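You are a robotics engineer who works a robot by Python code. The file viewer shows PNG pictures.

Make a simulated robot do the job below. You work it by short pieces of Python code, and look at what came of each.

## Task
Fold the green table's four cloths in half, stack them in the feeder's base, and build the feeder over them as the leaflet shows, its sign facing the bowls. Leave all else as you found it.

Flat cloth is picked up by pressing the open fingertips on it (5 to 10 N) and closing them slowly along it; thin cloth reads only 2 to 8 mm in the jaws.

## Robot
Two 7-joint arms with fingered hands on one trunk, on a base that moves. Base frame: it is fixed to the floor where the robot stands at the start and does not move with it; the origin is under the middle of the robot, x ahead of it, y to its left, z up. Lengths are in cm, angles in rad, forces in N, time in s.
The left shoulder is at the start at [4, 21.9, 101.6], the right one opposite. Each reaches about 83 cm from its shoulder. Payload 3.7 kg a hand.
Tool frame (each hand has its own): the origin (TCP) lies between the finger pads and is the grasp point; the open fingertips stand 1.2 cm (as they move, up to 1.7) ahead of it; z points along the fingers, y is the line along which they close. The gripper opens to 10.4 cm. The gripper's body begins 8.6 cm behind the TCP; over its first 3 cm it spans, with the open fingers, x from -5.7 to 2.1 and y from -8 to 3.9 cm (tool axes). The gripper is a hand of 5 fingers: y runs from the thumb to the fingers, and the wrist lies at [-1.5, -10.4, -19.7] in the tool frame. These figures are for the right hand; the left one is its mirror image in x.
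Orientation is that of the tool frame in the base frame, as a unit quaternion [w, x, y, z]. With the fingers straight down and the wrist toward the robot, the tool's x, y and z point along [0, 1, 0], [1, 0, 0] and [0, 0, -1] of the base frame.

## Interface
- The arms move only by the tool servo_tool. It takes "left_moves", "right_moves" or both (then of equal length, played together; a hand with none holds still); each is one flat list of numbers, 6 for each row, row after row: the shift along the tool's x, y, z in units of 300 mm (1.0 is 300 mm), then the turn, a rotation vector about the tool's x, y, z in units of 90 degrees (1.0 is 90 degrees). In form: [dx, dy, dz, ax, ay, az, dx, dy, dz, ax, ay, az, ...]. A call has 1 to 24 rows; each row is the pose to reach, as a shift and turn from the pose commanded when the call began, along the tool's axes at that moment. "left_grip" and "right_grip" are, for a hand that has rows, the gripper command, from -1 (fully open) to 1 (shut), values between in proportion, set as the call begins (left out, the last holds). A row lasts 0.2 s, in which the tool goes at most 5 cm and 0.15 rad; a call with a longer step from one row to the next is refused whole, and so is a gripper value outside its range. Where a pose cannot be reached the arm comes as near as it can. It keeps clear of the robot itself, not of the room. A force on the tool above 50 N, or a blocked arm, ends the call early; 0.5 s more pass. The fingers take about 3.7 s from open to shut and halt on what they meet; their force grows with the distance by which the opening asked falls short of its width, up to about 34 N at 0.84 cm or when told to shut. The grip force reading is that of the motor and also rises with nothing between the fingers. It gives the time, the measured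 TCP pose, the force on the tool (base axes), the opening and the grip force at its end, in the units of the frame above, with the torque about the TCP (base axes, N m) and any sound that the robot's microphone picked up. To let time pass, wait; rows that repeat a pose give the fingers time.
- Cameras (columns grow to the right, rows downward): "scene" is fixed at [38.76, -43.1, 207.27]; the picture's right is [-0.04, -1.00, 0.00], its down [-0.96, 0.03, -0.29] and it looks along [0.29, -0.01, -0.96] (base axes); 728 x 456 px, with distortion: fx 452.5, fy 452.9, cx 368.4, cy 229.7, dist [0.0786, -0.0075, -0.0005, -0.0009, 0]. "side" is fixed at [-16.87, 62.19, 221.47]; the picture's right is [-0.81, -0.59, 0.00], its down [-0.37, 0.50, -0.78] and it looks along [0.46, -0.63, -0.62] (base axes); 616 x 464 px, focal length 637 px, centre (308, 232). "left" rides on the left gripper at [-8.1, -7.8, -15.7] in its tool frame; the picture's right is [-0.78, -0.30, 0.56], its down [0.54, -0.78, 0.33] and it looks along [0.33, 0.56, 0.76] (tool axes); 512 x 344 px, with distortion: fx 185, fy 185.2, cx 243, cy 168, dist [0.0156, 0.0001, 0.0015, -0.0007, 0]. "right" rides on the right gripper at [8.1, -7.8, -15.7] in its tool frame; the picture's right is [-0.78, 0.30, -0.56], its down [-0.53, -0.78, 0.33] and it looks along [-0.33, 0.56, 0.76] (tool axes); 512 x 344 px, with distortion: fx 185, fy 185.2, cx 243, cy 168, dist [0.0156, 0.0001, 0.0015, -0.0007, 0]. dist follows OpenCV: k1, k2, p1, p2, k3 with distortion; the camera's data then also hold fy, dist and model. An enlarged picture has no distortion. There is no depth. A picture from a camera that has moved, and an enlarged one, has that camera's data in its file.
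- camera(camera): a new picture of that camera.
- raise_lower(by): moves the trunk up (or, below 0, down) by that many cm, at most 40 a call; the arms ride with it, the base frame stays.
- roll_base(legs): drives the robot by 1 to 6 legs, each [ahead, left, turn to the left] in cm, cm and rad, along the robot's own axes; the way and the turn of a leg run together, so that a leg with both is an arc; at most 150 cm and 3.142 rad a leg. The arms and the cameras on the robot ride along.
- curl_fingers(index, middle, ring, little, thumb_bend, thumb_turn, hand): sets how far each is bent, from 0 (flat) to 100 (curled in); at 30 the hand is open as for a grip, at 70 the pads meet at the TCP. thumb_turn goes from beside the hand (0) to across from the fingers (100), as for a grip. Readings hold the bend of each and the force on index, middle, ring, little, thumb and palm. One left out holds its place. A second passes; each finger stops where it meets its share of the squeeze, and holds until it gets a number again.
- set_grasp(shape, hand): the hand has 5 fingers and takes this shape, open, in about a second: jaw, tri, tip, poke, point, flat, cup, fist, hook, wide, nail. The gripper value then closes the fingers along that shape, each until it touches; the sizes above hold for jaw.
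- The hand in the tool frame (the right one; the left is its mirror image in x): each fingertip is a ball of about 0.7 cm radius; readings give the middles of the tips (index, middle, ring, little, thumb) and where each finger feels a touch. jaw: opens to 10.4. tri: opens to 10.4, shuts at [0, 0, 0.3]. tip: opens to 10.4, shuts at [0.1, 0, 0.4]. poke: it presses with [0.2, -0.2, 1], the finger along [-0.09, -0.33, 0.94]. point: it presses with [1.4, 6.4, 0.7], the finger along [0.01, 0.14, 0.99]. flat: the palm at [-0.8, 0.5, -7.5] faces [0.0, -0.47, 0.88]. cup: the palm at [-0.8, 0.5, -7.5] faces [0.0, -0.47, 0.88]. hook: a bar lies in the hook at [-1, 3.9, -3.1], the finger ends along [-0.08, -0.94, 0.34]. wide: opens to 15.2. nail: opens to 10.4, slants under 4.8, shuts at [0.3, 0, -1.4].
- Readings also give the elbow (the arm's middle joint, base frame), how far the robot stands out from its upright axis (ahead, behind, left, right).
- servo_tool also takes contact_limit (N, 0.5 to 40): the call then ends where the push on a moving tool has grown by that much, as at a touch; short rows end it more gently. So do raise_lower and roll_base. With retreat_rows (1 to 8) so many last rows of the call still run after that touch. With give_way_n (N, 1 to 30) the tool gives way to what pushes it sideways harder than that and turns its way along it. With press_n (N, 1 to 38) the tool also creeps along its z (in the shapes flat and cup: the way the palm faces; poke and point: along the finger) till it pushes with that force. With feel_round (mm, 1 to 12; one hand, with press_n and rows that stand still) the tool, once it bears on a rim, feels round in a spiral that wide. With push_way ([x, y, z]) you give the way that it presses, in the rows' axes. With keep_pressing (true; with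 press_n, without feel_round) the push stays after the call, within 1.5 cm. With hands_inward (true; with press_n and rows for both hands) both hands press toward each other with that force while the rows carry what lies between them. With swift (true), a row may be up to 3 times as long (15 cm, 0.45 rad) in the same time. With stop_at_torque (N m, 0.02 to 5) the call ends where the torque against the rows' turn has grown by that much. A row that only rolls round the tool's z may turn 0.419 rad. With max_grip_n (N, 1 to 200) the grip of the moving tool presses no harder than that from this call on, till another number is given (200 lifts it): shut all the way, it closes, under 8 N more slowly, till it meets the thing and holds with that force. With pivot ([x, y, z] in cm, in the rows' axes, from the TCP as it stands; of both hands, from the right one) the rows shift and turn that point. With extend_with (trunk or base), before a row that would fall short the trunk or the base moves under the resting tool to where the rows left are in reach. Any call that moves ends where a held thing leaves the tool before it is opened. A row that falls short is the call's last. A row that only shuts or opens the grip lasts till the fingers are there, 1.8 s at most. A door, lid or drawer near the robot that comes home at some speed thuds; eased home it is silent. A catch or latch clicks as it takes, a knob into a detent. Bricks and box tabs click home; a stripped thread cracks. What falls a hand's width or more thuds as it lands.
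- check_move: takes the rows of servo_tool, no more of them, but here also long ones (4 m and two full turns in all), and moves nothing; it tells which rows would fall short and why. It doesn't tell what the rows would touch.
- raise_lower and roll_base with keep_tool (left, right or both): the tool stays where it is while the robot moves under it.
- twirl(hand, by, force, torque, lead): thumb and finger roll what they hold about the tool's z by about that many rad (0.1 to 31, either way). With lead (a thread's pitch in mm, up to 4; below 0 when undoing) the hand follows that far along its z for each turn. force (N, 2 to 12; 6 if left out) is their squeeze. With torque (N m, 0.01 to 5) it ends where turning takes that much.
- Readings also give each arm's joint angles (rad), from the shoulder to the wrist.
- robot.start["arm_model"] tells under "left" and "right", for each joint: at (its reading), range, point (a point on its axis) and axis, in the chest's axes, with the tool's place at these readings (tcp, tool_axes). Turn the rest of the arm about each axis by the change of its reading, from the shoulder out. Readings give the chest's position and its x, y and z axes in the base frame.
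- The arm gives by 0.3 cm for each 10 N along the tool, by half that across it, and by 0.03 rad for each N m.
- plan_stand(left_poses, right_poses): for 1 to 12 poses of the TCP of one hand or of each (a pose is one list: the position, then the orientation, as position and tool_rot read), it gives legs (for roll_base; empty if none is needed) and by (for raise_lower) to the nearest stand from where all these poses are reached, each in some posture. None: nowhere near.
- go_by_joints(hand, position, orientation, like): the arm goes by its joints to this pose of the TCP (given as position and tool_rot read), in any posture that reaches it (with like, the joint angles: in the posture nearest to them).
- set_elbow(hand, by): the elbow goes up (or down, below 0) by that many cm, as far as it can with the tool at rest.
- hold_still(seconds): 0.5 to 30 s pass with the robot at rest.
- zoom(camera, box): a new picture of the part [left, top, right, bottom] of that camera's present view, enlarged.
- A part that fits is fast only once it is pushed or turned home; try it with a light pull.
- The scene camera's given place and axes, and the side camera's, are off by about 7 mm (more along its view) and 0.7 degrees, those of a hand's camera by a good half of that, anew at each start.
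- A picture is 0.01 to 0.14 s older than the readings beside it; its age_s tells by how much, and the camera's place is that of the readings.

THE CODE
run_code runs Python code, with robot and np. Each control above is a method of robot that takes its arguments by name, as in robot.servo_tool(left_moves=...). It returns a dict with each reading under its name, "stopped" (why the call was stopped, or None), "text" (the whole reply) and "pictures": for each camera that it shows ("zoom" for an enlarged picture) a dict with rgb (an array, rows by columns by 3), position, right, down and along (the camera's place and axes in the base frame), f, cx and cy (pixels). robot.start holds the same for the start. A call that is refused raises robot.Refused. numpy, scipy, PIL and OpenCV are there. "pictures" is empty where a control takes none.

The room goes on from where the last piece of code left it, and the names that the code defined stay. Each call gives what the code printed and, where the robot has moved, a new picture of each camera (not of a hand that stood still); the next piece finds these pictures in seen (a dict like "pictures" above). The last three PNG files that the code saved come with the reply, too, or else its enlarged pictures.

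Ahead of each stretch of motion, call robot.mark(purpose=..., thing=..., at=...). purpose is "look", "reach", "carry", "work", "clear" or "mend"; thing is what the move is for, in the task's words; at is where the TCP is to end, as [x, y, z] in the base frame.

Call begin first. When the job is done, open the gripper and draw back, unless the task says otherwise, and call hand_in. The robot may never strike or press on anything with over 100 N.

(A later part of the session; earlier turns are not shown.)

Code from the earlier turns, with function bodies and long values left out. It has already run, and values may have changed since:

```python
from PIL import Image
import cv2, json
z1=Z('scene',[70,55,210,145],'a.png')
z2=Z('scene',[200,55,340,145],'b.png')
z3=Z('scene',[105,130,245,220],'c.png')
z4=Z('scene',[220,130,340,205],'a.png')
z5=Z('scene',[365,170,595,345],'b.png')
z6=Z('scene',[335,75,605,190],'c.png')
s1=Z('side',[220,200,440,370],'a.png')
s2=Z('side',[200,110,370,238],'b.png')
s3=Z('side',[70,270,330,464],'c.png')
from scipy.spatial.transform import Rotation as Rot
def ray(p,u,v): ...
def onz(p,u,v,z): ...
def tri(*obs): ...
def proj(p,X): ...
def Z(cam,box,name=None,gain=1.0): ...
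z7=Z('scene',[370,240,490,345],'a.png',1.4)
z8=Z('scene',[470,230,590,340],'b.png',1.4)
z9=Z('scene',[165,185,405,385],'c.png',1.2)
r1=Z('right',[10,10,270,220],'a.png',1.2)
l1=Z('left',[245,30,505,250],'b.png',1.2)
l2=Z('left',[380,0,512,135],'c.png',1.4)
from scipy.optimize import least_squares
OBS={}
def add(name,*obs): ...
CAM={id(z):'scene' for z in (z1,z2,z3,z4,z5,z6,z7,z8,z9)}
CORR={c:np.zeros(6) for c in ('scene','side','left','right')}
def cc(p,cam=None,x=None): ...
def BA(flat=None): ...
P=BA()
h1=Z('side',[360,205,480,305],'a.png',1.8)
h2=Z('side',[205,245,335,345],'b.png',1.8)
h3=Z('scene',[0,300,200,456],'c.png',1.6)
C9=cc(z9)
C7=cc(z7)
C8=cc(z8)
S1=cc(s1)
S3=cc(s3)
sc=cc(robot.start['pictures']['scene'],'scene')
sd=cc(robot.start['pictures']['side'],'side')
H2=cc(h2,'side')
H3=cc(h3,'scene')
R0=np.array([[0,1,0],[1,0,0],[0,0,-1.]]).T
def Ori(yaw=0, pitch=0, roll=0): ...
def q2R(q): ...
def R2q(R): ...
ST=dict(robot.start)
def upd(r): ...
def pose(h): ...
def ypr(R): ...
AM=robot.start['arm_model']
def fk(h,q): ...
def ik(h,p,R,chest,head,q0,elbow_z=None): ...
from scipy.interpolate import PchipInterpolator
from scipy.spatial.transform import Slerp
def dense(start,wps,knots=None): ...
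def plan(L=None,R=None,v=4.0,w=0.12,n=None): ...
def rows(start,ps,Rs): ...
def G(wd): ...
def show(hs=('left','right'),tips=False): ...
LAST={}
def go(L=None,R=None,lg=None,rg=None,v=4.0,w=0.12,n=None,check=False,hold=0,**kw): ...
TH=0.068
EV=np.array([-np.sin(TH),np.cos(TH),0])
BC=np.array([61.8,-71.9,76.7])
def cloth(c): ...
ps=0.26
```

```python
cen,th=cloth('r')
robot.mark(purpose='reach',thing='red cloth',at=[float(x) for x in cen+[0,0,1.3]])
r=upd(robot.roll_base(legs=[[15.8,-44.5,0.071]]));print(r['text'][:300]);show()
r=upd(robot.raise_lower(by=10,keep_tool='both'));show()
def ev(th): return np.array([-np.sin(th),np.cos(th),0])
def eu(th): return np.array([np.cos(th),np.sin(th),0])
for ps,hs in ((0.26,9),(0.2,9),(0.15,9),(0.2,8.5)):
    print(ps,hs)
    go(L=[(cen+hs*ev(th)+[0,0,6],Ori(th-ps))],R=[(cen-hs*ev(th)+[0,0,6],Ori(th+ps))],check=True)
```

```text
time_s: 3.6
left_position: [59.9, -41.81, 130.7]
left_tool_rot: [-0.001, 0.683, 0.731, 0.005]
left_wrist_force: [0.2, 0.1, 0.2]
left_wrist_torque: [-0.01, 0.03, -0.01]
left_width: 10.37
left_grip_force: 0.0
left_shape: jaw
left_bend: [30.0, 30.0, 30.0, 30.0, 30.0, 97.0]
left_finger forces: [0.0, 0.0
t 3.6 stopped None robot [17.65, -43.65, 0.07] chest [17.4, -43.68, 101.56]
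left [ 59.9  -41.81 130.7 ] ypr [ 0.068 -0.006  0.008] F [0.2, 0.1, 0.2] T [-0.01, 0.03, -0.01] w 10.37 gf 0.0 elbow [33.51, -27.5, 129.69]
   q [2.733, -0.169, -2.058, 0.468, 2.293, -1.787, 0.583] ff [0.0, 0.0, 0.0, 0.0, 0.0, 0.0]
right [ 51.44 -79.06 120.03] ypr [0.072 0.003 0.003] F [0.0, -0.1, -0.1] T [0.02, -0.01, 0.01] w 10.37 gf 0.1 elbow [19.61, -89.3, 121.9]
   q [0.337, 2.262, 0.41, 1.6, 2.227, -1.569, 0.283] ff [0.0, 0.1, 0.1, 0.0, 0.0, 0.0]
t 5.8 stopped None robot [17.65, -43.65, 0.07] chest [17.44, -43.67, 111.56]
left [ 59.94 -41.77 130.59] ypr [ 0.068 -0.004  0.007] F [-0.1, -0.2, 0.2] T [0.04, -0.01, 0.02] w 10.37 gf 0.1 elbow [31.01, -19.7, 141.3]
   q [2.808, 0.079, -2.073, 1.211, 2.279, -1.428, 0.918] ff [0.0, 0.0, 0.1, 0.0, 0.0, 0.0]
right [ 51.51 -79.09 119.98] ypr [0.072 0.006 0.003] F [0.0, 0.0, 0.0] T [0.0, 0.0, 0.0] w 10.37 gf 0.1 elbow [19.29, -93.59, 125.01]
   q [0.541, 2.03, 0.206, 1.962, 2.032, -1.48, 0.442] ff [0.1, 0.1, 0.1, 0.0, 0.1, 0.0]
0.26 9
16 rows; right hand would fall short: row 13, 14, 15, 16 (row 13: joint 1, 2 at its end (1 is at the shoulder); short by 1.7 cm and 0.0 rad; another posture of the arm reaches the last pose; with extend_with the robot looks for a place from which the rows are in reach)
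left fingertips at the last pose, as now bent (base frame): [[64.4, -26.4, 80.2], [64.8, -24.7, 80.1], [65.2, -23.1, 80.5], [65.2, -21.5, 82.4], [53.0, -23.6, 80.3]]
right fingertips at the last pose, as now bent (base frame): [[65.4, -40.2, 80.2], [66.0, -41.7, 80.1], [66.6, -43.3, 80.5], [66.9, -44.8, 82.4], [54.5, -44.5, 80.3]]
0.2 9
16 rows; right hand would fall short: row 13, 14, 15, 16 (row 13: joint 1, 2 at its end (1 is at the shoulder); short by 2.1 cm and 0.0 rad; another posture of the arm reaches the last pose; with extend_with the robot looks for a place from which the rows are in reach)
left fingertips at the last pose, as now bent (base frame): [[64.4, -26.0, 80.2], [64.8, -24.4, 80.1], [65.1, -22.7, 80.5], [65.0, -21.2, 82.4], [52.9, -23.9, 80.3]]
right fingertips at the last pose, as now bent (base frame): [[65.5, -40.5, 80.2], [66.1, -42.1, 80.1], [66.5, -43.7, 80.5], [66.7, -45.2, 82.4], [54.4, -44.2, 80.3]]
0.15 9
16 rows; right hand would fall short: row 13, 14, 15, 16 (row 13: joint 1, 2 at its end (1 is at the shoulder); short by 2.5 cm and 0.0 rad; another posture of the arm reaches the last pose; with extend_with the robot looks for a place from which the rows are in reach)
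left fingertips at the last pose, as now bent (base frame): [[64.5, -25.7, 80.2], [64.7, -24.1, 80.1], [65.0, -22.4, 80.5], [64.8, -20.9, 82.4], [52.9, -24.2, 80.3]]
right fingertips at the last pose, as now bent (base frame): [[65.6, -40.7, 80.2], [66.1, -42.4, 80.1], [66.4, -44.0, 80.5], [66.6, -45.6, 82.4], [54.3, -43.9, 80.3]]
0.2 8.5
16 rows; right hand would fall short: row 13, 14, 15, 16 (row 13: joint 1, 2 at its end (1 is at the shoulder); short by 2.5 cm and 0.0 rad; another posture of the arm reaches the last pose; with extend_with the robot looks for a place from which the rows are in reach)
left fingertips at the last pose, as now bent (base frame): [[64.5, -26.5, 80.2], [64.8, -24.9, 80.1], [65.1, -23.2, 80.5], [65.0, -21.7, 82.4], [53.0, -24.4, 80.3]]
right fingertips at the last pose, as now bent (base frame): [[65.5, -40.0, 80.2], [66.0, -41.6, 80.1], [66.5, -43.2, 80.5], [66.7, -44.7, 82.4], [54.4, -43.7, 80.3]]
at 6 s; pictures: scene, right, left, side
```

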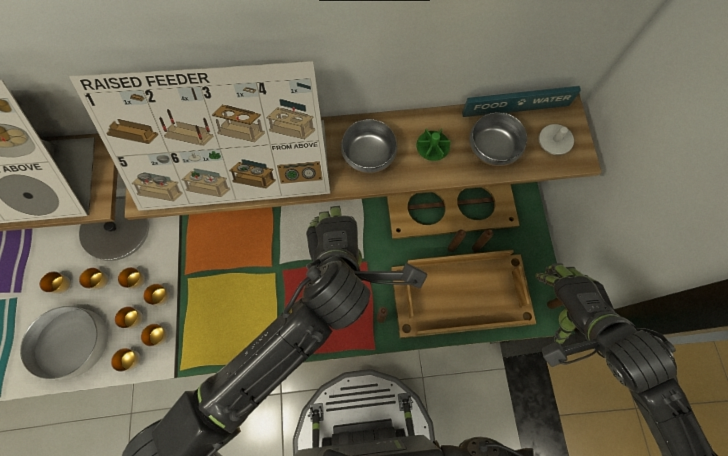

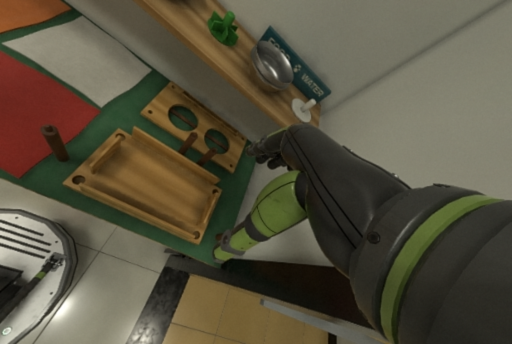

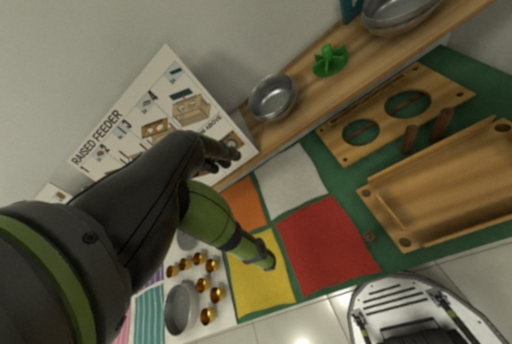

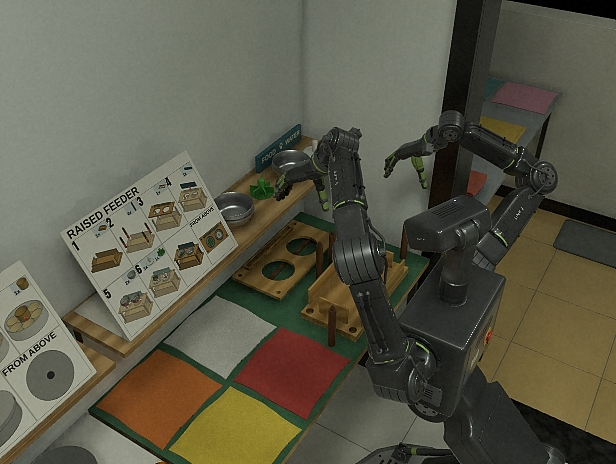

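```python
ra=Z('right',[40,70,260,250],'a.png',1.4)
la=Z('left',[300,50,512,270],'b.png',1.4)
cen,th=cloth('w')
robot.mark(purpose='reach',thing='white cloth',at=[float(x) for x in cen+[0,0,1.3]])
r=upd(robot.set_elbow(hand='right',by=-21));show()
def two(c,th,hs=9.0,ps=0.2,pitch=0.0):
    c=np.array(c,float)
    return (c+hs*ev(th),Ori(th-ps,pitch)),(c-hs*ev(th),Ori(th+ps,pitch))
def go2(wl,**kw): return go(L=[w[0] for w in wl],R=[w[1] for w in wl],**kw)
w1=((np.array([64,-21,104.]),Ori(th-0.15)),(np.array([63,-47,104.]),Ori(th+0.15)))
wl=[w1,two(cen+[-15,-0.6,12],th),two(cen+[-6,-0.2,5],th),two(cen+[0,0,4],th)]
go2(wl,check=True)
```

```text
t 8.6 stopped None robot [17.65, -43.65, 0.07] chest [17.5, -43.7, 111.62]
left [ 59.99 -41.79 130.64] ypr [ 0.068 -0.004  0.007] F [-0.1, -0.1, 0.0] T [0.03, -0.01, 0.01] w 10.37 gf 0.0 elbow [31.0, -19.79, 141.39]
   q [2.81, 0.079, -2.072, 1.21, 2.281, -1.428, 0.918] ff [0.0, 0.0, 0.0, 0.0, 0.0, 0.1]
right [ 51.56 -79.12 120.03] ypr [0.068 0.006 0.003] F [0.1, 0.0, 0.0] T [0.0, 0.01, 0.01] w 10.37 gf 0.1 elbow [30.69, -95.5, 116.57]
   q [-0.962, 1.749, 2.039, 1.962, 1.74, -1.976, 0.606] ff [0.0, 0.0, 0.1, 0.0, 0.0, 0.0]
25 rows; right hand would fall short: row 13, 14, 15, 16, 17, 18, 19, 20, 21, 22, 23, 24 (row 13: joint 1, 2 at its end (1 is at the shoulder); short by 2.9 cm and 0.0 rad; another posture of the arm reaches the last pose; with extend_with the robot looks for a place from which the rows are in reach)
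left fingertips at the last pose, as now bent (base frame): [[91.3, -24.2, 78.1], [91.7, -22.5, 78.0], [92.1, -20.9, 78.5], [92.0, -19.3, 80.4], [79.9, -21.7, 78.2]]
right fingertips at the last pose, as now bent (base frame): [[91.8, -38.5, 78.2], [92.3, -40.1, 78.1], [92.7, -41.8, 78.5], [92.9, -43.3, 80.4], [80.6, -41.9, 78.3]]
at 9 s; pictures: scene, side, a.png, b.png
```

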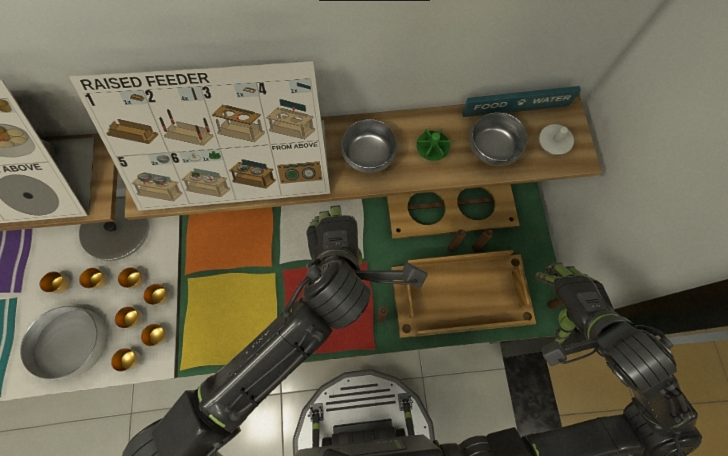

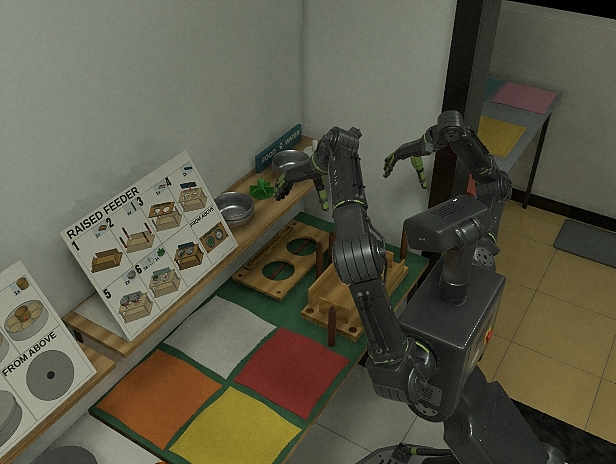

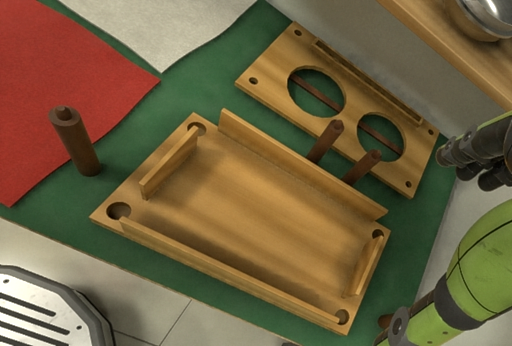

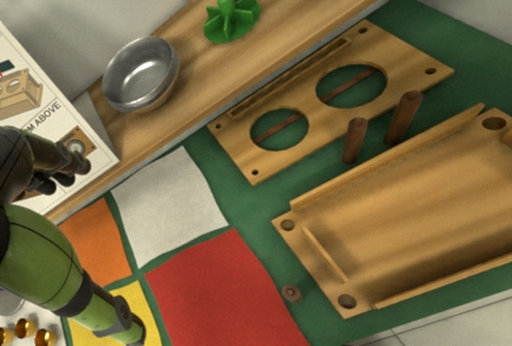

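```python
CAM[id(ra)]='right';CAM[id(la)]='left'
add('hNL',(ra,118,210),(la,346,301));add('hFL',(la,288,225));add('hFR',(la,493,123))
add('hNR',(z8,354,353),(ra,341,317))
add('p1',(ra,62,110),(la,291,292));add('p3',(ra,377,154),(la,414,94));add('p4',(ra,339,123),(la,361,121))
add('tNL',(ra,253,80),(la,255,172));add('tFL',(ra,298,32),(la,218,126))
add('tNR',(z5,448,127),(ra,409,184),(la,430,71));add('tFR',(s1,211,65),(ra,430,132),(la,363,31))
add('wNR',(ra,161,73),(la,229,224));add('rFR',(ra,160,80),(la,234,227));add('rNR',(ra,9,207));add('wFR',(la,183,145));add('wNL',(la,138,269));add('wFL',(la,110,190))
add('gk',(la,226,2))
P=BA()
for k,v in P.items(): print(k,v)
print(CORR)
chest=np.array(ST['chest position']);head=0.068
q0=np.array(ST['right_joint angles'])
for tgt,ez in (([63,-47,100],112),([64,-50,102],112),([66,-45,96],110)):
    q,e,pts=ik('right',tgt,Ori(th+0.2),chest,head,np.array([1.4,0.5,-1.8,1.9,0.6,-1.3,1.4]),elbow_z=ez)
    print(tgt,q.round(2),e,pts[3])
    for s in np.linspace(0,1,9):
        p,R,pts=fk('right',q0+(q-q0)*s);Rc=Rot.from_euler('z',head)
        print('  ',(Rc.apply(p)+chest).round(0),'wrist',(Rc.apply(pts[5])+chest).round(0),'elbow',(Rc.apply(pts[3])+chest).round(0),ypr(Rc*R).round(2))
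```

```text
rms 0.6577914907298085 table z 74.25554275267102
yFL [69.755  6.233 74.251]
yFR [ 70.321 -18.697  74.256]
yNR [ 45.241 -19.138  74.26 ]
yNL [44.614  5.81  74.258]
rFL [ 71.11  -20.653  74.221]
rFR [ 72.834 -45.48   74.284]
rNR [ 47.71  -47.01   74.264]
rNL [ 46.106 -22.326  74.252]
oNL [70.868  7.136 74.25 ]
oNR [ 72.435 -17.596  74.243]
oFL [96.019  8.618 74.26 ]
oFR [ 97.709 -16.203  74.243]
wNL [ 72.963 -19.855  74.279]
wNR [ 73.998 -44.657  74.247]
wFL [ 98.47  -19.134  74.262]
wFR [ 99.295 -44.086  74.257]
hNL [ 52.895 -55.866  76.449]
hFL [ 68.422 -54.767  76.402]
hFR [ 70.782 -88.546  76.49 ]
p1 [ 56.091 -49.137  90.1  ]
p2 [ 58.427 -97.345  90.534]
p3 [ 75.917 -78.2    90.049]
p4 [ 75.973 -71.049  90.166]
tNL [ 81.403 -55.163  77.199]
tFL [ 96.999 -54.051  77.117]
shNR [ 83.34  -99.47  108.759]
shNL [ 75.924   7.659 108.545]
wk [ 91.989 -90.492 113.727]
gk [ 91.893 -61.787 113.356]
signR [101.729 -95.379 114.609]
signL [ 99.274 -69.299 115.269]
hNR [ 55.474 -90.061  75.248]
tNR [ 83.842 -88.991  77.165]
tFR [ 99.453 -87.912  76.973]
{'scene': array([ 0.993,  0.052,  2.815,  0.025,  0.005, -0.003]), 'side': array([-0.11 , -0.111, -0.001,  0.009, -0.002,  0.003]), 'left': array([-0.392, -0.095,  0.16 , -0.005,  0.001, -0.   ]), 'right': array([-0.019,  0.275, -0.446, -0.002,  0.   ,  0.005])}
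[63, -47, 100] [ 1.56  0.59 -1.27  2.08  1.08 -1.64  1.23] 2.0810357240515614e-05 [ 51.465 -79.198 112.003]
   [ 51. -79. 120.] wrist [ 41. -81. 140.] elbow [ 31. -96. 117.] [ 0.06  0.01 -0.  ]
   [ 52. -84. 117.] wrist [ 41. -85. 137.] elbow [ 27. -97. 114.] [-0.17  0.03  0.08]
   [ 52. -86. 112.] wrist [ 43. -88. 132.] elbow [ 25. -97. 110.] [-0.32  0.1   0.19]
   [ 55. -85. 107.] wrist [ 45. -89. 126.] elbow [ 26. -96. 105.] [-0.37  0.18  0.31]
   [ 58. -80. 102.] wrist [ 50. -87. 122.] elbow [ 30. -94. 101.] [-0.31  0.24  0.41]
   [ 62. -71. 100.] wrist [ 54. -80. 119.] elbow [ 36. -91.  99.] [-0.18  0.25  0.45]
   [ 64. -61. 100.] wrist [ 57. -70. 119.] elbow [ 42. -88. 101.] [-0.02  0.2   0.4 ]
   [ 64. -52. 100.] wrist [ 56. -60. 120.] elbow [ 48. -84. 105.] [0.12 0.11 0.25]
   [ 63. -47. 100.] wrist [ 53. -51. 120.] elbow [ 51. -79. 112.] [ 0.24 -0.    0.  ]
[64, -50, 102] [ 1.55  0.66 -1.19  2.07  1.13 -1.65  1.13] 2.3514510078838216e-05 [ 50.292 -81.351 112.004]
   [ 51. -79. 120.] wrist [ 41. -81. 140.] elbow [ 31. -96. 117.] [ 0.06  0.01 -0.  ]
   [ 52. -83. 117.] wrist [ 41. -85. 137.] elbow [ 27. -96. 115.] [-0.15  0.03  0.07]
   [ 52. -86. 113.] wrist [ 42. -88. 133.] elbow [ 25. -97. 111.] [-0.29  0.08  0.17]
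   [ 54. -85. 108.] wrist [ 45. -89. 128.] elbow [ 26. -96. 106.] [-0.34  0.15  0.29]
   [ 58. -81. 104.] wrist [ 49. -87. 123.] elbow [ 30. -95. 102.] [-0.29  0.2   0.38]
   [ 61. -73. 102.] wrist [ 53. -81. 121.] elbow [ 35. -92. 100.] [-0.17  0.21  0.42]
   [ 64. -64. 101.] wrist [ 56. -73. 121.] elbow [ 41. -89. 102.] [-0.02  0.17  0.38]
   [ 64. -56. 102.] wrist [ 56. -63. 122.] elbow [ 47. -85. 106.] [0.12 0.09 0.24]
   [ 64. -50. 102.] wrist [ 54. -54. 122.] elbow [ 50. -81. 112.] [ 0.24 -0.    0.  ]
[66, -45, 96] [ 1.49  0.53 -1.35  1.97  0.97 -1.55  1.21] 1.9035100368826673e-05 [ 52.219 -77.445 110.003]
   [ 51. -79. 120.] wrist [ 41. -81. 140.] elbow [ 31. -96. 117.] [ 0.06  0.01 -0.  ]
   [ 52. -84. 117.] wrist [ 42. -85. 137.] elbow [ 27. -97. 114.] [-0.19  0.04  0.09]
   [ 53. -87. 111.] wrist [ 43. -89. 131.] elbow [ 25. -97. 109.] [-0.35  0.11  0.21]
   [ 56. -86. 105.] wrist [ 47. -91. 125.] elbow [ 26. -96. 104.] [-0.41  0.2   0.33]
   [ 60. -81.  99.] wrist [ 52. -88. 119.] elbow [ 30. -94. 100.] [-0.35  0.28  0.43]
   [ 64. -71.  97.] wrist [ 57. -80. 116.] elbow [ 36. -91.  98.] [-0.22  0.29  0.46]
   [ 66. -61.  96.] wrist [ 60. -69. 116.] elbow [ 43. -87.  99.] [-0.06  0.24  0.41]
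   [ 66. -51.  96.] wrist [ 59. -58. 116.] elbow [ 48. -82. 103.] [0.1  0.13 0.26]
   [ 66. -45.  96.] wrist [ 56. -49. 116.] elbow [ 52. -77. 110.] [ 0.24 -0.    0.  ]
at 9 s; pictures: none, as the robot has not moved
```

```python
cen,th=cloth('w');TZ=74.1
robot.mark(purpose='reach',thing='white cloth',at=[float(x) for x in cen+[0,0,1.3]])
go(L=[([65,-22.5,102.],Ori(th-0.2))],lg=G(4.2));show(('left',),True)
q,e,pts=ik('right',[65,-48,102],Ori(th+0.2),chest,head,np.array([1.4,0.5,-1.8,1.9,0.6,-1.3,1.4]),elbow_z=112)
r=upd(robot.go_by_joints(hand='right',position=[65,-48,102],orientation=R2q(Ori(th+0.2)),like=[float(x) for x in q]));show()
wl=[two(cen+[-15,-0.6,12],th),two(cen+[-6,-0.2,5],th),two(cen+[0,0,4],th)]
go2(wl,check=True)
```

```text
t 12.0 stopped None robot [17.65, -43.65, 0.07] chest [17.52, -43.54, 111.56]
left [ 64.92 -22.39 102.11] ypr [-0.157  0.002  0.004] F [-0.1, 0.1, 0.2] T [0.0, 0.0, -0.01] w 4.19 gf 0.1 elbow [35.29, 2.3, 126.09]
   q [2.321, 0.838, -2.157, 1.995, 1.494, -0.962, 0.948] ff [0.0, 0.0, 0.0, 0.0, 0.1, 0.0]
   tips [[-0.63, 2.79, 0.38], [1.1, 2.85, 0.38], [2.73, 2.89, 0.01], [4.13, 3.09, -1.22], [0.04, -2.85, 0.32]]
t 18.3 stopped None robot [17.65, -43.65, 0.07] chest [17.62, -43.39, 111.3]
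left [ 64.9  -22.27 102.08] ypr [-0.157  0.002  0.001] F [0.2, -0.2, 0.0] T [0.02, 0.02, 0.01] w 4.19 gf 0.1 elbow [35.2, 2.41, 125.91]
   q [2.328, 0.841, -2.154, 1.997, 1.501, -0.967, 0.946] ff [0.0, 0.0, 0.0, 0.1, 0.0, 0.0]
right [ 65.06 -48.   101.98] ypr [ 0.235  0.002 -0.004] F [-0.1, -0.1, 0.0] T [0.02, -0.01, 0.0] w 10.37 gf 0.1 elbow [51.5, -79.11, 111.38]
   q [1.545, 0.59, -1.175, 2.007, 1.1, -1.686, 1.126] ff [0.0, 0.0, 0.0, 0.0, 0.0, 0.0]
12 rows; every row is in reach
left fingertips at the last pose, as now bent (base frame): [[88.5, -24.2, 77.9], [88.8, -22.6, 77.9], [89.2, -21.0, 78.3], [89.6, -19.5, 79.5], [83.0, -22.7, 78.0]]
right fingertips at the last pose, as now bent (base frame): [[92.0, -38.8, 78.0], [92.5, -40.4, 77.9], [92.9, -42.1, 78.3], [93.0, -43.6, 80.2], [80.7, -42.2, 78.1]]
at 18 s; pictures: scene, right, left, side
```

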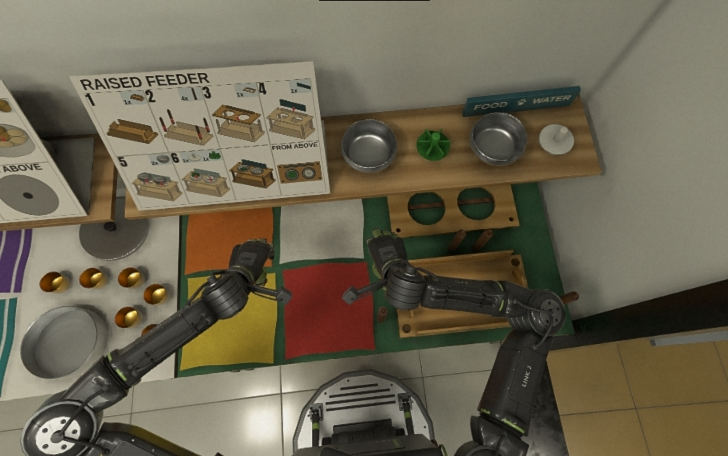

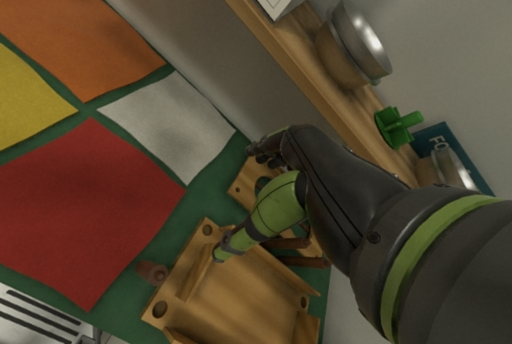

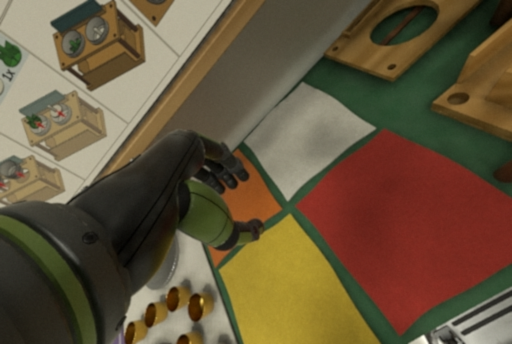

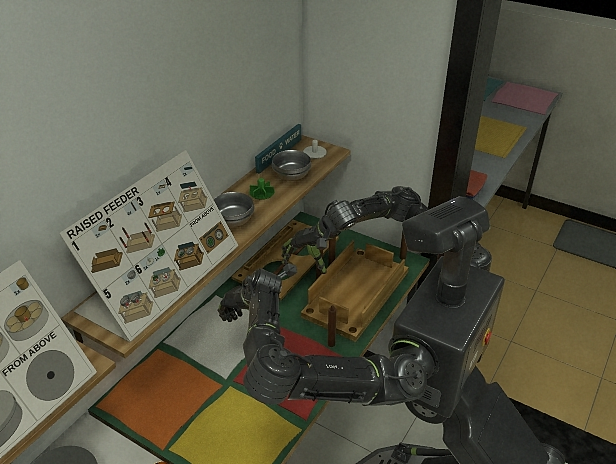

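```python
wl=[two(cen+[-15,-0.6,12],th),two(cen+[-6,-0.2,4.6],th),two(cen+[0,0,3.2],th)]
go2(wl,rg=G(4.2));show(tips=True)
la2=Z('left',[200,40,512,250],'a.png',1.3)
ra2=Z('right',[0,40,312,250],'b.png',1.3)
sa=Z('side',[150,240,350,390],'c.png',1.5)
```

```text
t 21.3 stopped None robot [17.65, -43.65, 0.07] chest [17.78, -43.38, 111.48]
left [ 85.93 -23.14  77.51] ypr [-0.169 -0.004 -0.001] F [-0.3, -0.3, 0.3] T [0.06, -0.02, 0.03] w 4.19 gf 0.1 elbow [49.59, -10.9, 107.99]
   q [1.484, 0.321, -1.995, 0.833, 1.55, -0.56, 0.424] ff [0.1, 0.0, 0.0, 0.1, 0.0, 0.0]
   tips [[-0.63, 2.79, 0.38], [1.1, 2.85, 0.38], [2.73, 2.89, 0.01], [4.13, 3.09, -1.22], [0.04, -2.85, 0.32]]
right [ 86.45 -40.77  77.51] ypr [ 0.238 -0.003  0.002] F [-0.1, 0.0, 0.0] T [-0.01, -0.01, -0.01] w 4.19 gf 0.1 elbow [53.22, -62.3, 101.99]
   q [1.253, 0.045, -1.379, 0.696, 0.862, -0.876, 0.634] ff [0.1, 0.0, 0.1, 0.0, 0.0, 0.1]
   tips [[0.62, 2.78, 0.42], [-1.1, 2.8, 0.46], [-2.7, 2.84, -0.05], [-4.21, 3.05, -1.21], [-0.01, -2.82, 0.21]]
at 21 s; pictures: scene, right, left, side, a.png, b.png, c.png
```

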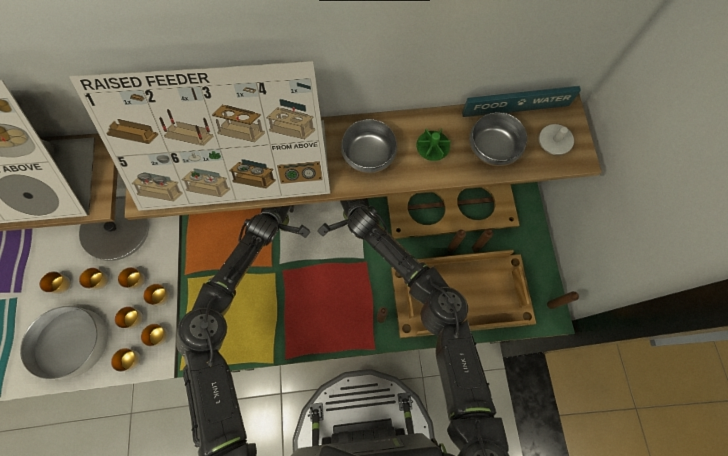

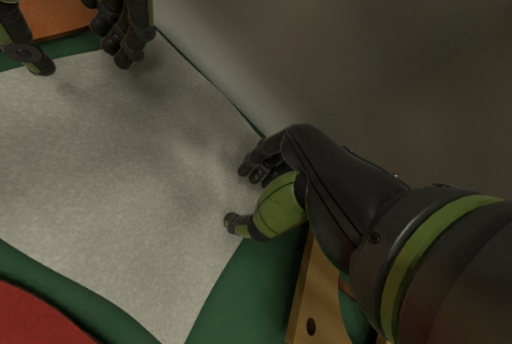

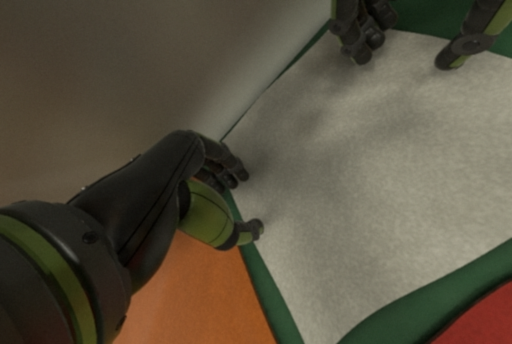

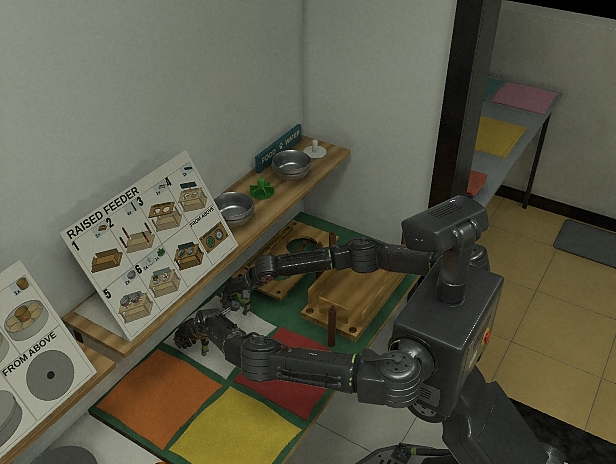

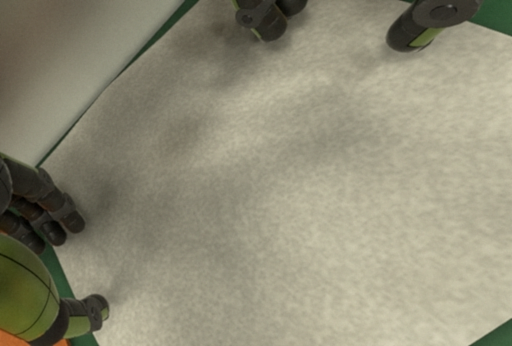

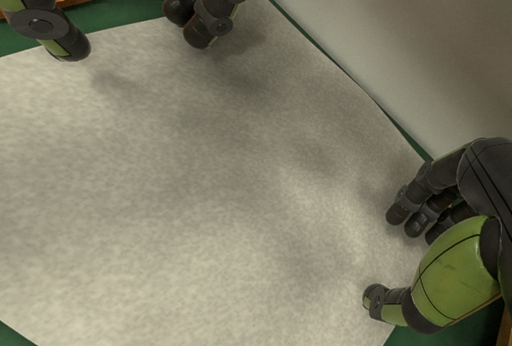

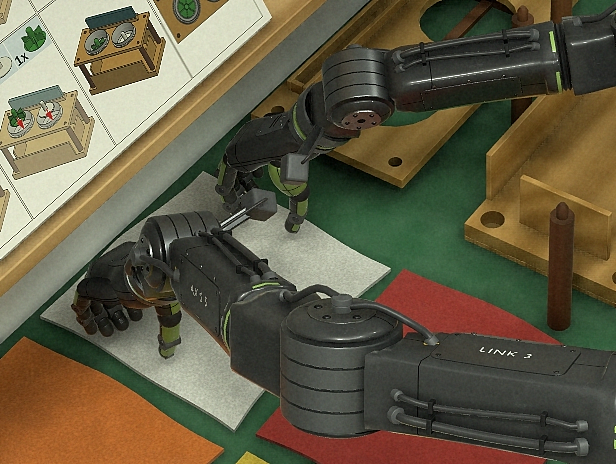

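```python
def ortho(p,z,xr,yr,s=14,marks=(),gain=1.3,grid=5):
    xs=np.arange(xr[1],xr[0],-1/s);ys=np.arange(yr[1],yr[0],-1/s)
    X,Y=np.meshgrid(xs,ys,indexing='ij');pts=np.stack([X.ravel(),Y.ravel(),np.full(X.size,z)],1)
    uv=proj(p,pts).astype(np.float32)
    dep=(pts-np.array(p['position']))@np.array(p['along']);rr=np.linalg.norm(pts-np.array(p['position']),axis=1)
    uv[dep<0.35*rr]=-10
    im=cv2.remap(np.clip(p['rgb']*gain,0,255).astype(np.uint8),uv[:,0].reshape(X.shape),uv[:,1].reshape(X.shape),cv2.INTER_LINEAR)
    im=np.ascontiguousarray(im)
    if grid:
        ov=im.copy()
        for x in np.arange(np.ceil(xr[0]/grid)*grid,xr[1],grid):
            v=int(round((xr[1]-x)*s));cv2.line(ov,(0,v),(im.shape[1],v),(0,255,255),1);cv2.putText(im,str(int(x)),(2,v-2),0,0.4,(255,255,255),1);cv2.putText(ov,str(int(x)),(2,v-2),0,0.4,(255,255,255),1)
        for y in np.arange(np.ceil(yr[0]/grid)*grid,yr[1],grid):
            u=int(round((yr[1]-y)*s));cv2.line(ov,(u,0),(u,im.shape[0]),(0,255,255),1);cv2.putText(im,str(int(y)),(u+2,12),0,0.4,(255,255,255),1);cv2.putText(ov,str(int(y)),(u+2,12),0,0.4,(255,255,255),1)
        im=cv2.addWeighted(im,0.72,ov,0.28,0)
    for m in marks:
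        cv2.drawMarker(im,(int(round((yr[1]-m[1])*s)),int(round((xr[1]-m[0])*s))),(255,0,255),cv2.MARKER_CROSS,9,1)
    return im
def tipsW(h):
    p,R=pose(h);return p+R.apply(np.array(ST[h+'_fingertips']))
def save(name,*ims,vert=False): Image.fromarray((np.vstack if vert else np.hstack)(ims)).save(name)
mk=[P['w'+k] for k in('FL','FR','NL','NR')]+list(tipsW('left'))+list(tipsW('right'))
save('a.png',*[ortho(cc(seen[h],h),74.25,(68,104),(-50,-14),marks=mk,gain=1.6) for h in('left','right')])
```

```text
at 21 s; pictures: a.png
```

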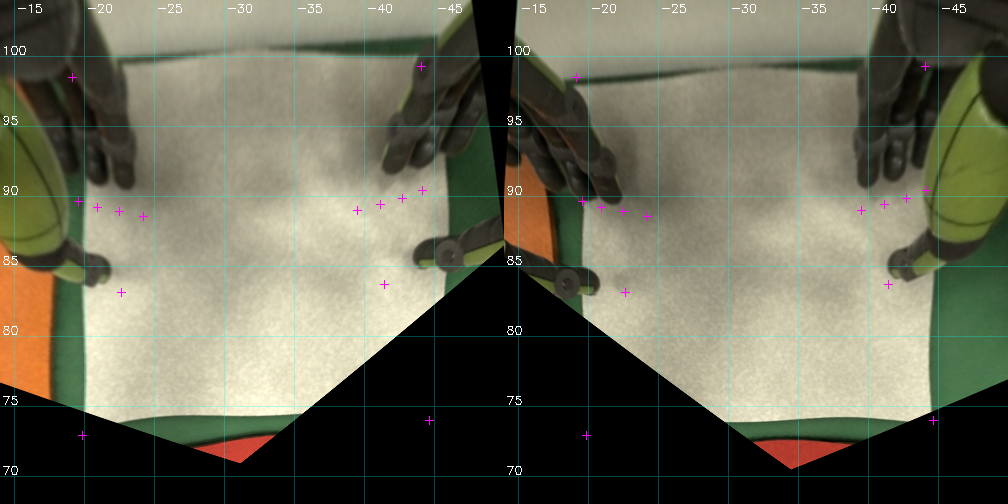

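```python
def still(hs,n,grip=None,**kw):
    arg={h+'_moves':[0.0]*(6*n) for h in hs}
    if grip is not None:
        for h in hs: arg[h+'_grip']=grip
    r=upd(robot.servo_tool(**arg,**kw));LAST['r']=r;return r
B2=('left','right')
pl,Rl=pose('left');pr,Rr=pose('right')
robot.mark(purpose='work',thing='white cloth',at=[86.4,-31.9,75.3])
go(L=[([86.4,-23.1,76.1],Ori(th-0.2))],R=[([86.55,-40.8,76.1],Ori(th+0.2))],v=1.0)
r=still(B2,7,press_n=7);show(tips=True);print(r['text'][-600:])
r=still(B2,10,grip=1,press_n=7);show(tips=True)
```

```text
t 24.7 stopped None robot [17.65, -43.65, 0.07] chest [17.52, -43.39, 111.5]
left [ 86.41 -23.01  75.61] ypr [-0.169 -0.003 -0.003] F [-2.4, 0.8, 7.8] T [0.04, -0.11, 0.01] w 4.11 gf 0.0 elbow [49.81, -12.38, 105.88]
   q [1.412, 0.271, -1.944, 0.7, 1.599, -0.553, 0.311] ff [0.1, 0.1, 0.0, 0.1, 0.1, 0.0]
   tips [[-0.61, 2.76, 0.41], [1.1, 2.71, 0.26], [2.73, 2.89, 0.01], [4.13, 3.09, -1.22], [0.04, -2.85, 0.32]]
right [ 86.61 -40.84  75.21] ypr [ 0.238 -0.002  0.001] F [-0.3, -0.3, 7.1] T [-0.03, 0.09, -0.02] w 4.13 gf 0.1 elbow [52.69, -60.6, 101.1]
   q [1.222, -0.009, -1.365, 0.567, 0.871, -0.806, 0.572] ff [0.0, 0.1, 0.0, 0.1, 0.1, 0.0]
   tips [[0.62, 2.78, 0.42], [-1.1, 2.8, 0.46], [-2.7, 2.84, -0.05], [-4.21, 3.05, -1.21], [-0.01, -2.82, 0.21]]
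ertips: [[0.62, 2.78, 0.42], [-1.1, 2.8, 0.46], [-2.7, 2.84, -0.05], [-4.21, 3.05, -1.21], [-0.01, -2.82, 0.21]]
right_joint angles: [1.222, -0.009, -1.365, 0.567, 0.871, -0.806, 0.572]
right_elbow: [52.69, -60.6, 101.1]
left joints allow a turn about the tool's z of: [0.0, -0.873]
right joints allow a turn about the tool's z of: [0.349, -0.349]
trunk travel left (down, up): [-35.3, 11.8]
robot x, y, heading: [17.65, -43.65, 0.07]
stands out: [77.0, 37.0, 36.0, 27.0]
chest position: [17.52, -43.39, 111.5]
chest axes: [[0.9974, 0.0722, -0.0011], [-0.0722, 0.9974, -0.0005], [0.001, 0.0006, 1.0]]
t 27.3 stopped stopped in row 1 (right hand): the held thing left the tool; the commanded pose is now the measured one robot [17.64, -43.65, 0.07] chest [17.67, -43.4, 111.47]
left [ 86.61 -23.1   75.65] ypr [-0.163 -0.007 -0.001] F [0.0, -0.6, 1.8] T [0.04, -0.04, 0.02] w 1.2 gf 34.2 elbow [49.81, -12.51, 106.01]
   q [1.417, 0.269, -1.95, 0.705, 1.581, -0.552, 0.333] ff [0.1, 0.0, 0.1, 0.1, 0.1, 0.0]
   tips [[-0.6, 1.74, 0.26], [1.09, 1.87, 0.16], [2.71, 1.59, 0.11], [4.16, 1.65, -1.19], [-0.15, 1.03, -0.43]]
right [ 86.67 -40.79  75.18] ypr [ 0.238 -0.006  0.002] F [-1.4, -0.2, 6.0] T [-0.02, -0.02, 0.02] w 0.0 gf 0.1 elbow [52.7, -60.79, 101.01]
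   q [1.22, -0.005, -1.367, 0.581, 0.862, -0.805, 0.583] ff [0.0, 0.0, 0.0, 0.1, 0.1, 0.1]
   tips [[0.62, 0.14, 0.33], [-1.12, 0.53, 0.28], [-2.73, -0.01, -0.02], [-4.14, 0.23, -1.25], [-0.36, -0.24, 0.17]]
at 27 s; pictures: scene, right, left, side
```

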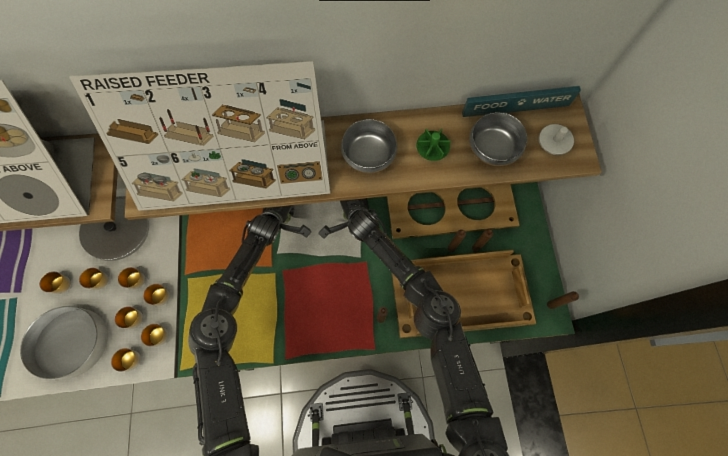

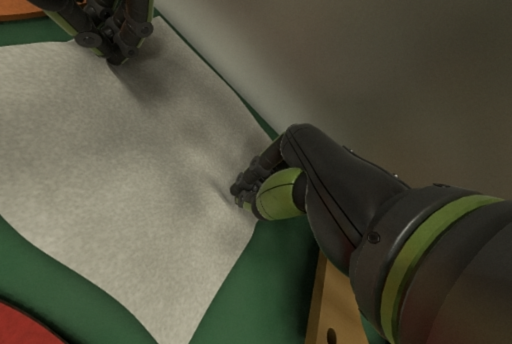

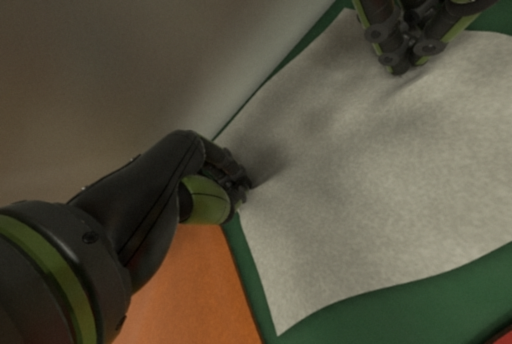

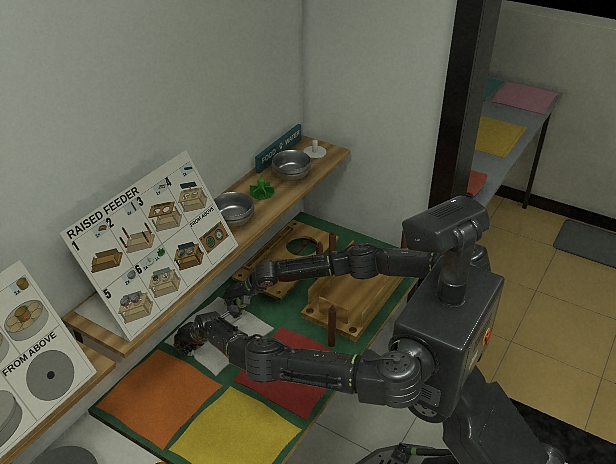

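```python
print(LAST['r']['text'])
a=Z('left',[190,130,310,240],None);b=Z('right',[190,140,310,250],None)
c=Z('left',[330,0,480,110],None);d=Z('right',[40,0,190,110],None)
g=lambda p,k=2.2: np.clip(p['rgb']*k,0,255).astype(np.uint8)
save('a.png',np.hstack([g(a),g(b)]),np.hstack([g(c),g(d)]),vert=True)
sa=Z('side',[165,275,285,375],'b.png',1.6)
mk=[P['w'+k] for k in('FL','FR','NL','NR')]+list(tipsW('left'))+list(tipsW('right'))
save('c.png',*[ortho(cc(seen[h],h),74.25,(68,104),(-50,-14),marks=mk,gain=1.6) for h in('left','right')])
```

```text
time_s: 27.3
left_position: [86.61, -23.1, 75.65]
left_tool_rot: [0.003, 0.762, 0.647, 0.002]
left_wrist_force: [0.0, -0.6, 1.8]
left_wrist_torque: [0.04, -0.04, 0.02]
left_width: 1.2
left_grip_force: 34.2
left_shape: jaw
left_bend: [63.0, 63.0, 63.0, 64.0, 77.0, 100.0]
left_finger forces: [0.1, 0.0, 0.1, 0.1, 0.1, 0.0]
left_fingertips: [[-0.6, 1.74, 0.26], [1.09, 1.87, 0.16], [2.71, 1.59, 0.11], [4.16, 1.65, -1.19], [-0.15, 1.03, -0.43]]
left_joint angles: [1.417, 0.269, -1.95, 0.705, 1.581, -0.552, 0.333]
left_elbow: [49.81, -12.51, 106.01]
right_position: [86.67, -40.79, 75.18]
right_tool_rot: [0.001, 0.618, 0.786, 0.003]
right_wrist_force: [-1.4, -0.2, 6.0]
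right_wrist_torque: [-0.02, -0.02, 0.02]
right_width: 0.0
right_grip_force: 0.1
right_shape: jaw
right_bend: [71.0, 70.0, 72.0, 72.0, 70.0, 100.0]
right_finger forces: [0.0, 0.0, 0.0, 0.1, 0.1, 0.1]
right_fingertips: [[0.62, 0.14, 0.33], [-1.12, 0.53, 0.28], [-2.73, -0.01, -0.02], [-4.14, 0.23, -1.25], [-0.36, -0.24, 0.17]]
right_joint angles: [1.22, -0.005, -1.367, 0.581, 0.862, -0.805, 0.583]
right_elbow: [52.7, -60.79, 101.01]
left joints allow a turn about the tool's z of: [0.0, -0.873]
right joints allow a turn about the tool's z of: [0.524, -0.349]
trunk travel left (down, up): [-35.3, 11.9]
robot x, y, heading: [17.64, -43.65, 0.07]
stands out: [76.0, 37.0, 36.0, 27.0]
chest position: [17.67, -43.4, 111.47]
chest axes: [[0.9974, 0.072, -0.0022], [-0.072, 0.9974, -0.0004], [0.0022, 0.0006, 1.0]]
stopped in row 1 (right hand): the held thing left the tool; the commanded pose is now the measured one
at 27 s; pictures: a.png, b.png, c.png
```

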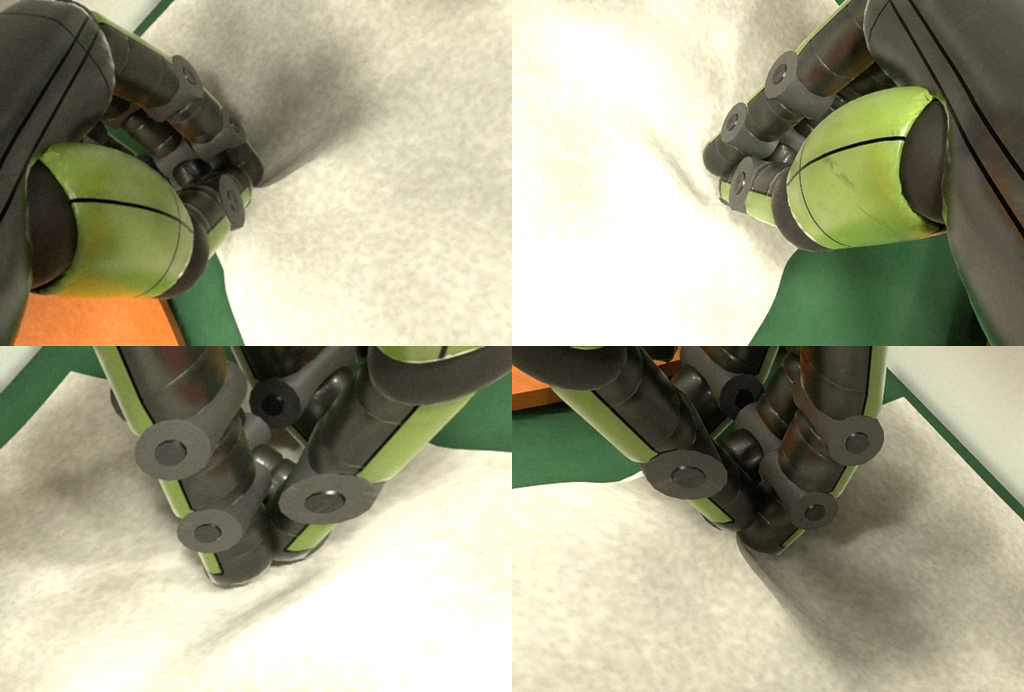

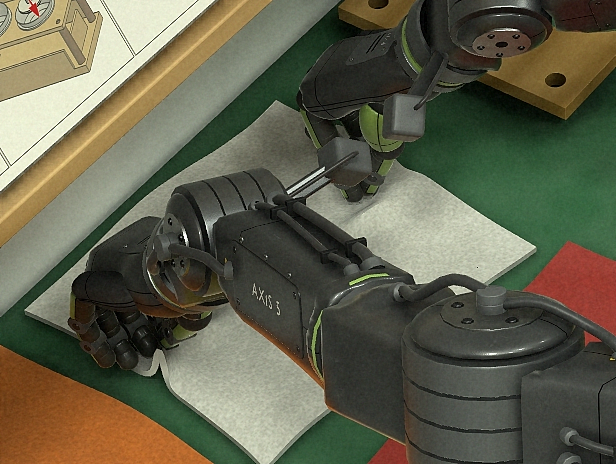

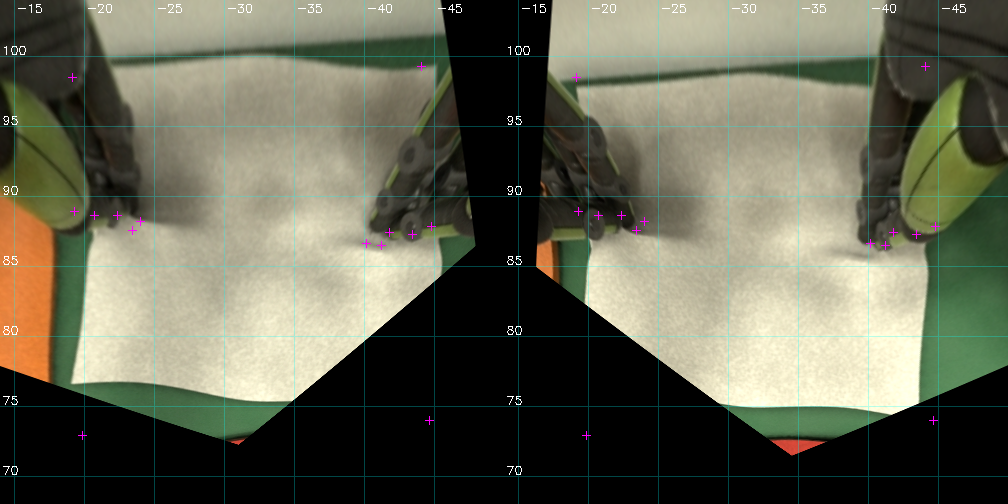

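```python
pl,Rl=pose('left');pr,Rr=pose('right')
robot.mark(purpose='work',thing='white cloth',at=[84.5,-31.9,79])
go(L=[([84.3,-23.2,79],Ori(th-0.2))],R=[([85.6,-40.8,79],Ori(th+0.2))],v=1.2);show(tips=True)
sa=Z('side',[165,265,295,375],'b.png',1.6)
```

```text
t 29.9 stopped None robot [17.65, -43.65, 0.07] chest [17.79, -43.34, 111.49]
left [ 84.2  -23.27  79.02] ypr [-0.163  0.003 -0.   ] F [-0.2, -0.1, -0.1] T [0.0, -0.05, 0.01] w 0.78 gf 34.0 elbow [48.99, -8.89, 109.8]
   q [1.543, 0.387, -2.014, 0.998, 1.44, -0.592, 0.581] ff [0.0, 0.0, 0.1, 0.1, 0.0, 0.0]
   tips [[-0.49, 1.77, 0.42], [1.12, 1.54, 0.14], [2.68, 1.27, 0.12], [4.26, 1.62, -1.19], [-0.07, 1.11, -0.29]]
right [ 85.61 -40.8   78.75] ypr [ 0.237 -0.006 -0.001] F [-0.1, 0.0, -0.2] T [0.0, -0.02, -0.01] w 0.0 gf 3.2 elbow [53.3, -63.92, 102.0]
   q [1.253, 0.094, -1.36, 0.815, 0.824, -0.937, 0.684] ff [0.0, 0.0, 0.0, 0.0, 0.1, 0.0]
   tips [[0.87, -0.01, 0.28], [-1.33, 0.31, 0.52], [-2.74, 0.35, 0.01], [-4.15, 0.59, -1.2], [-0.2, -0.04, -0.07]]
at 30 s; pictures: scene, right, left, side, b.png
```

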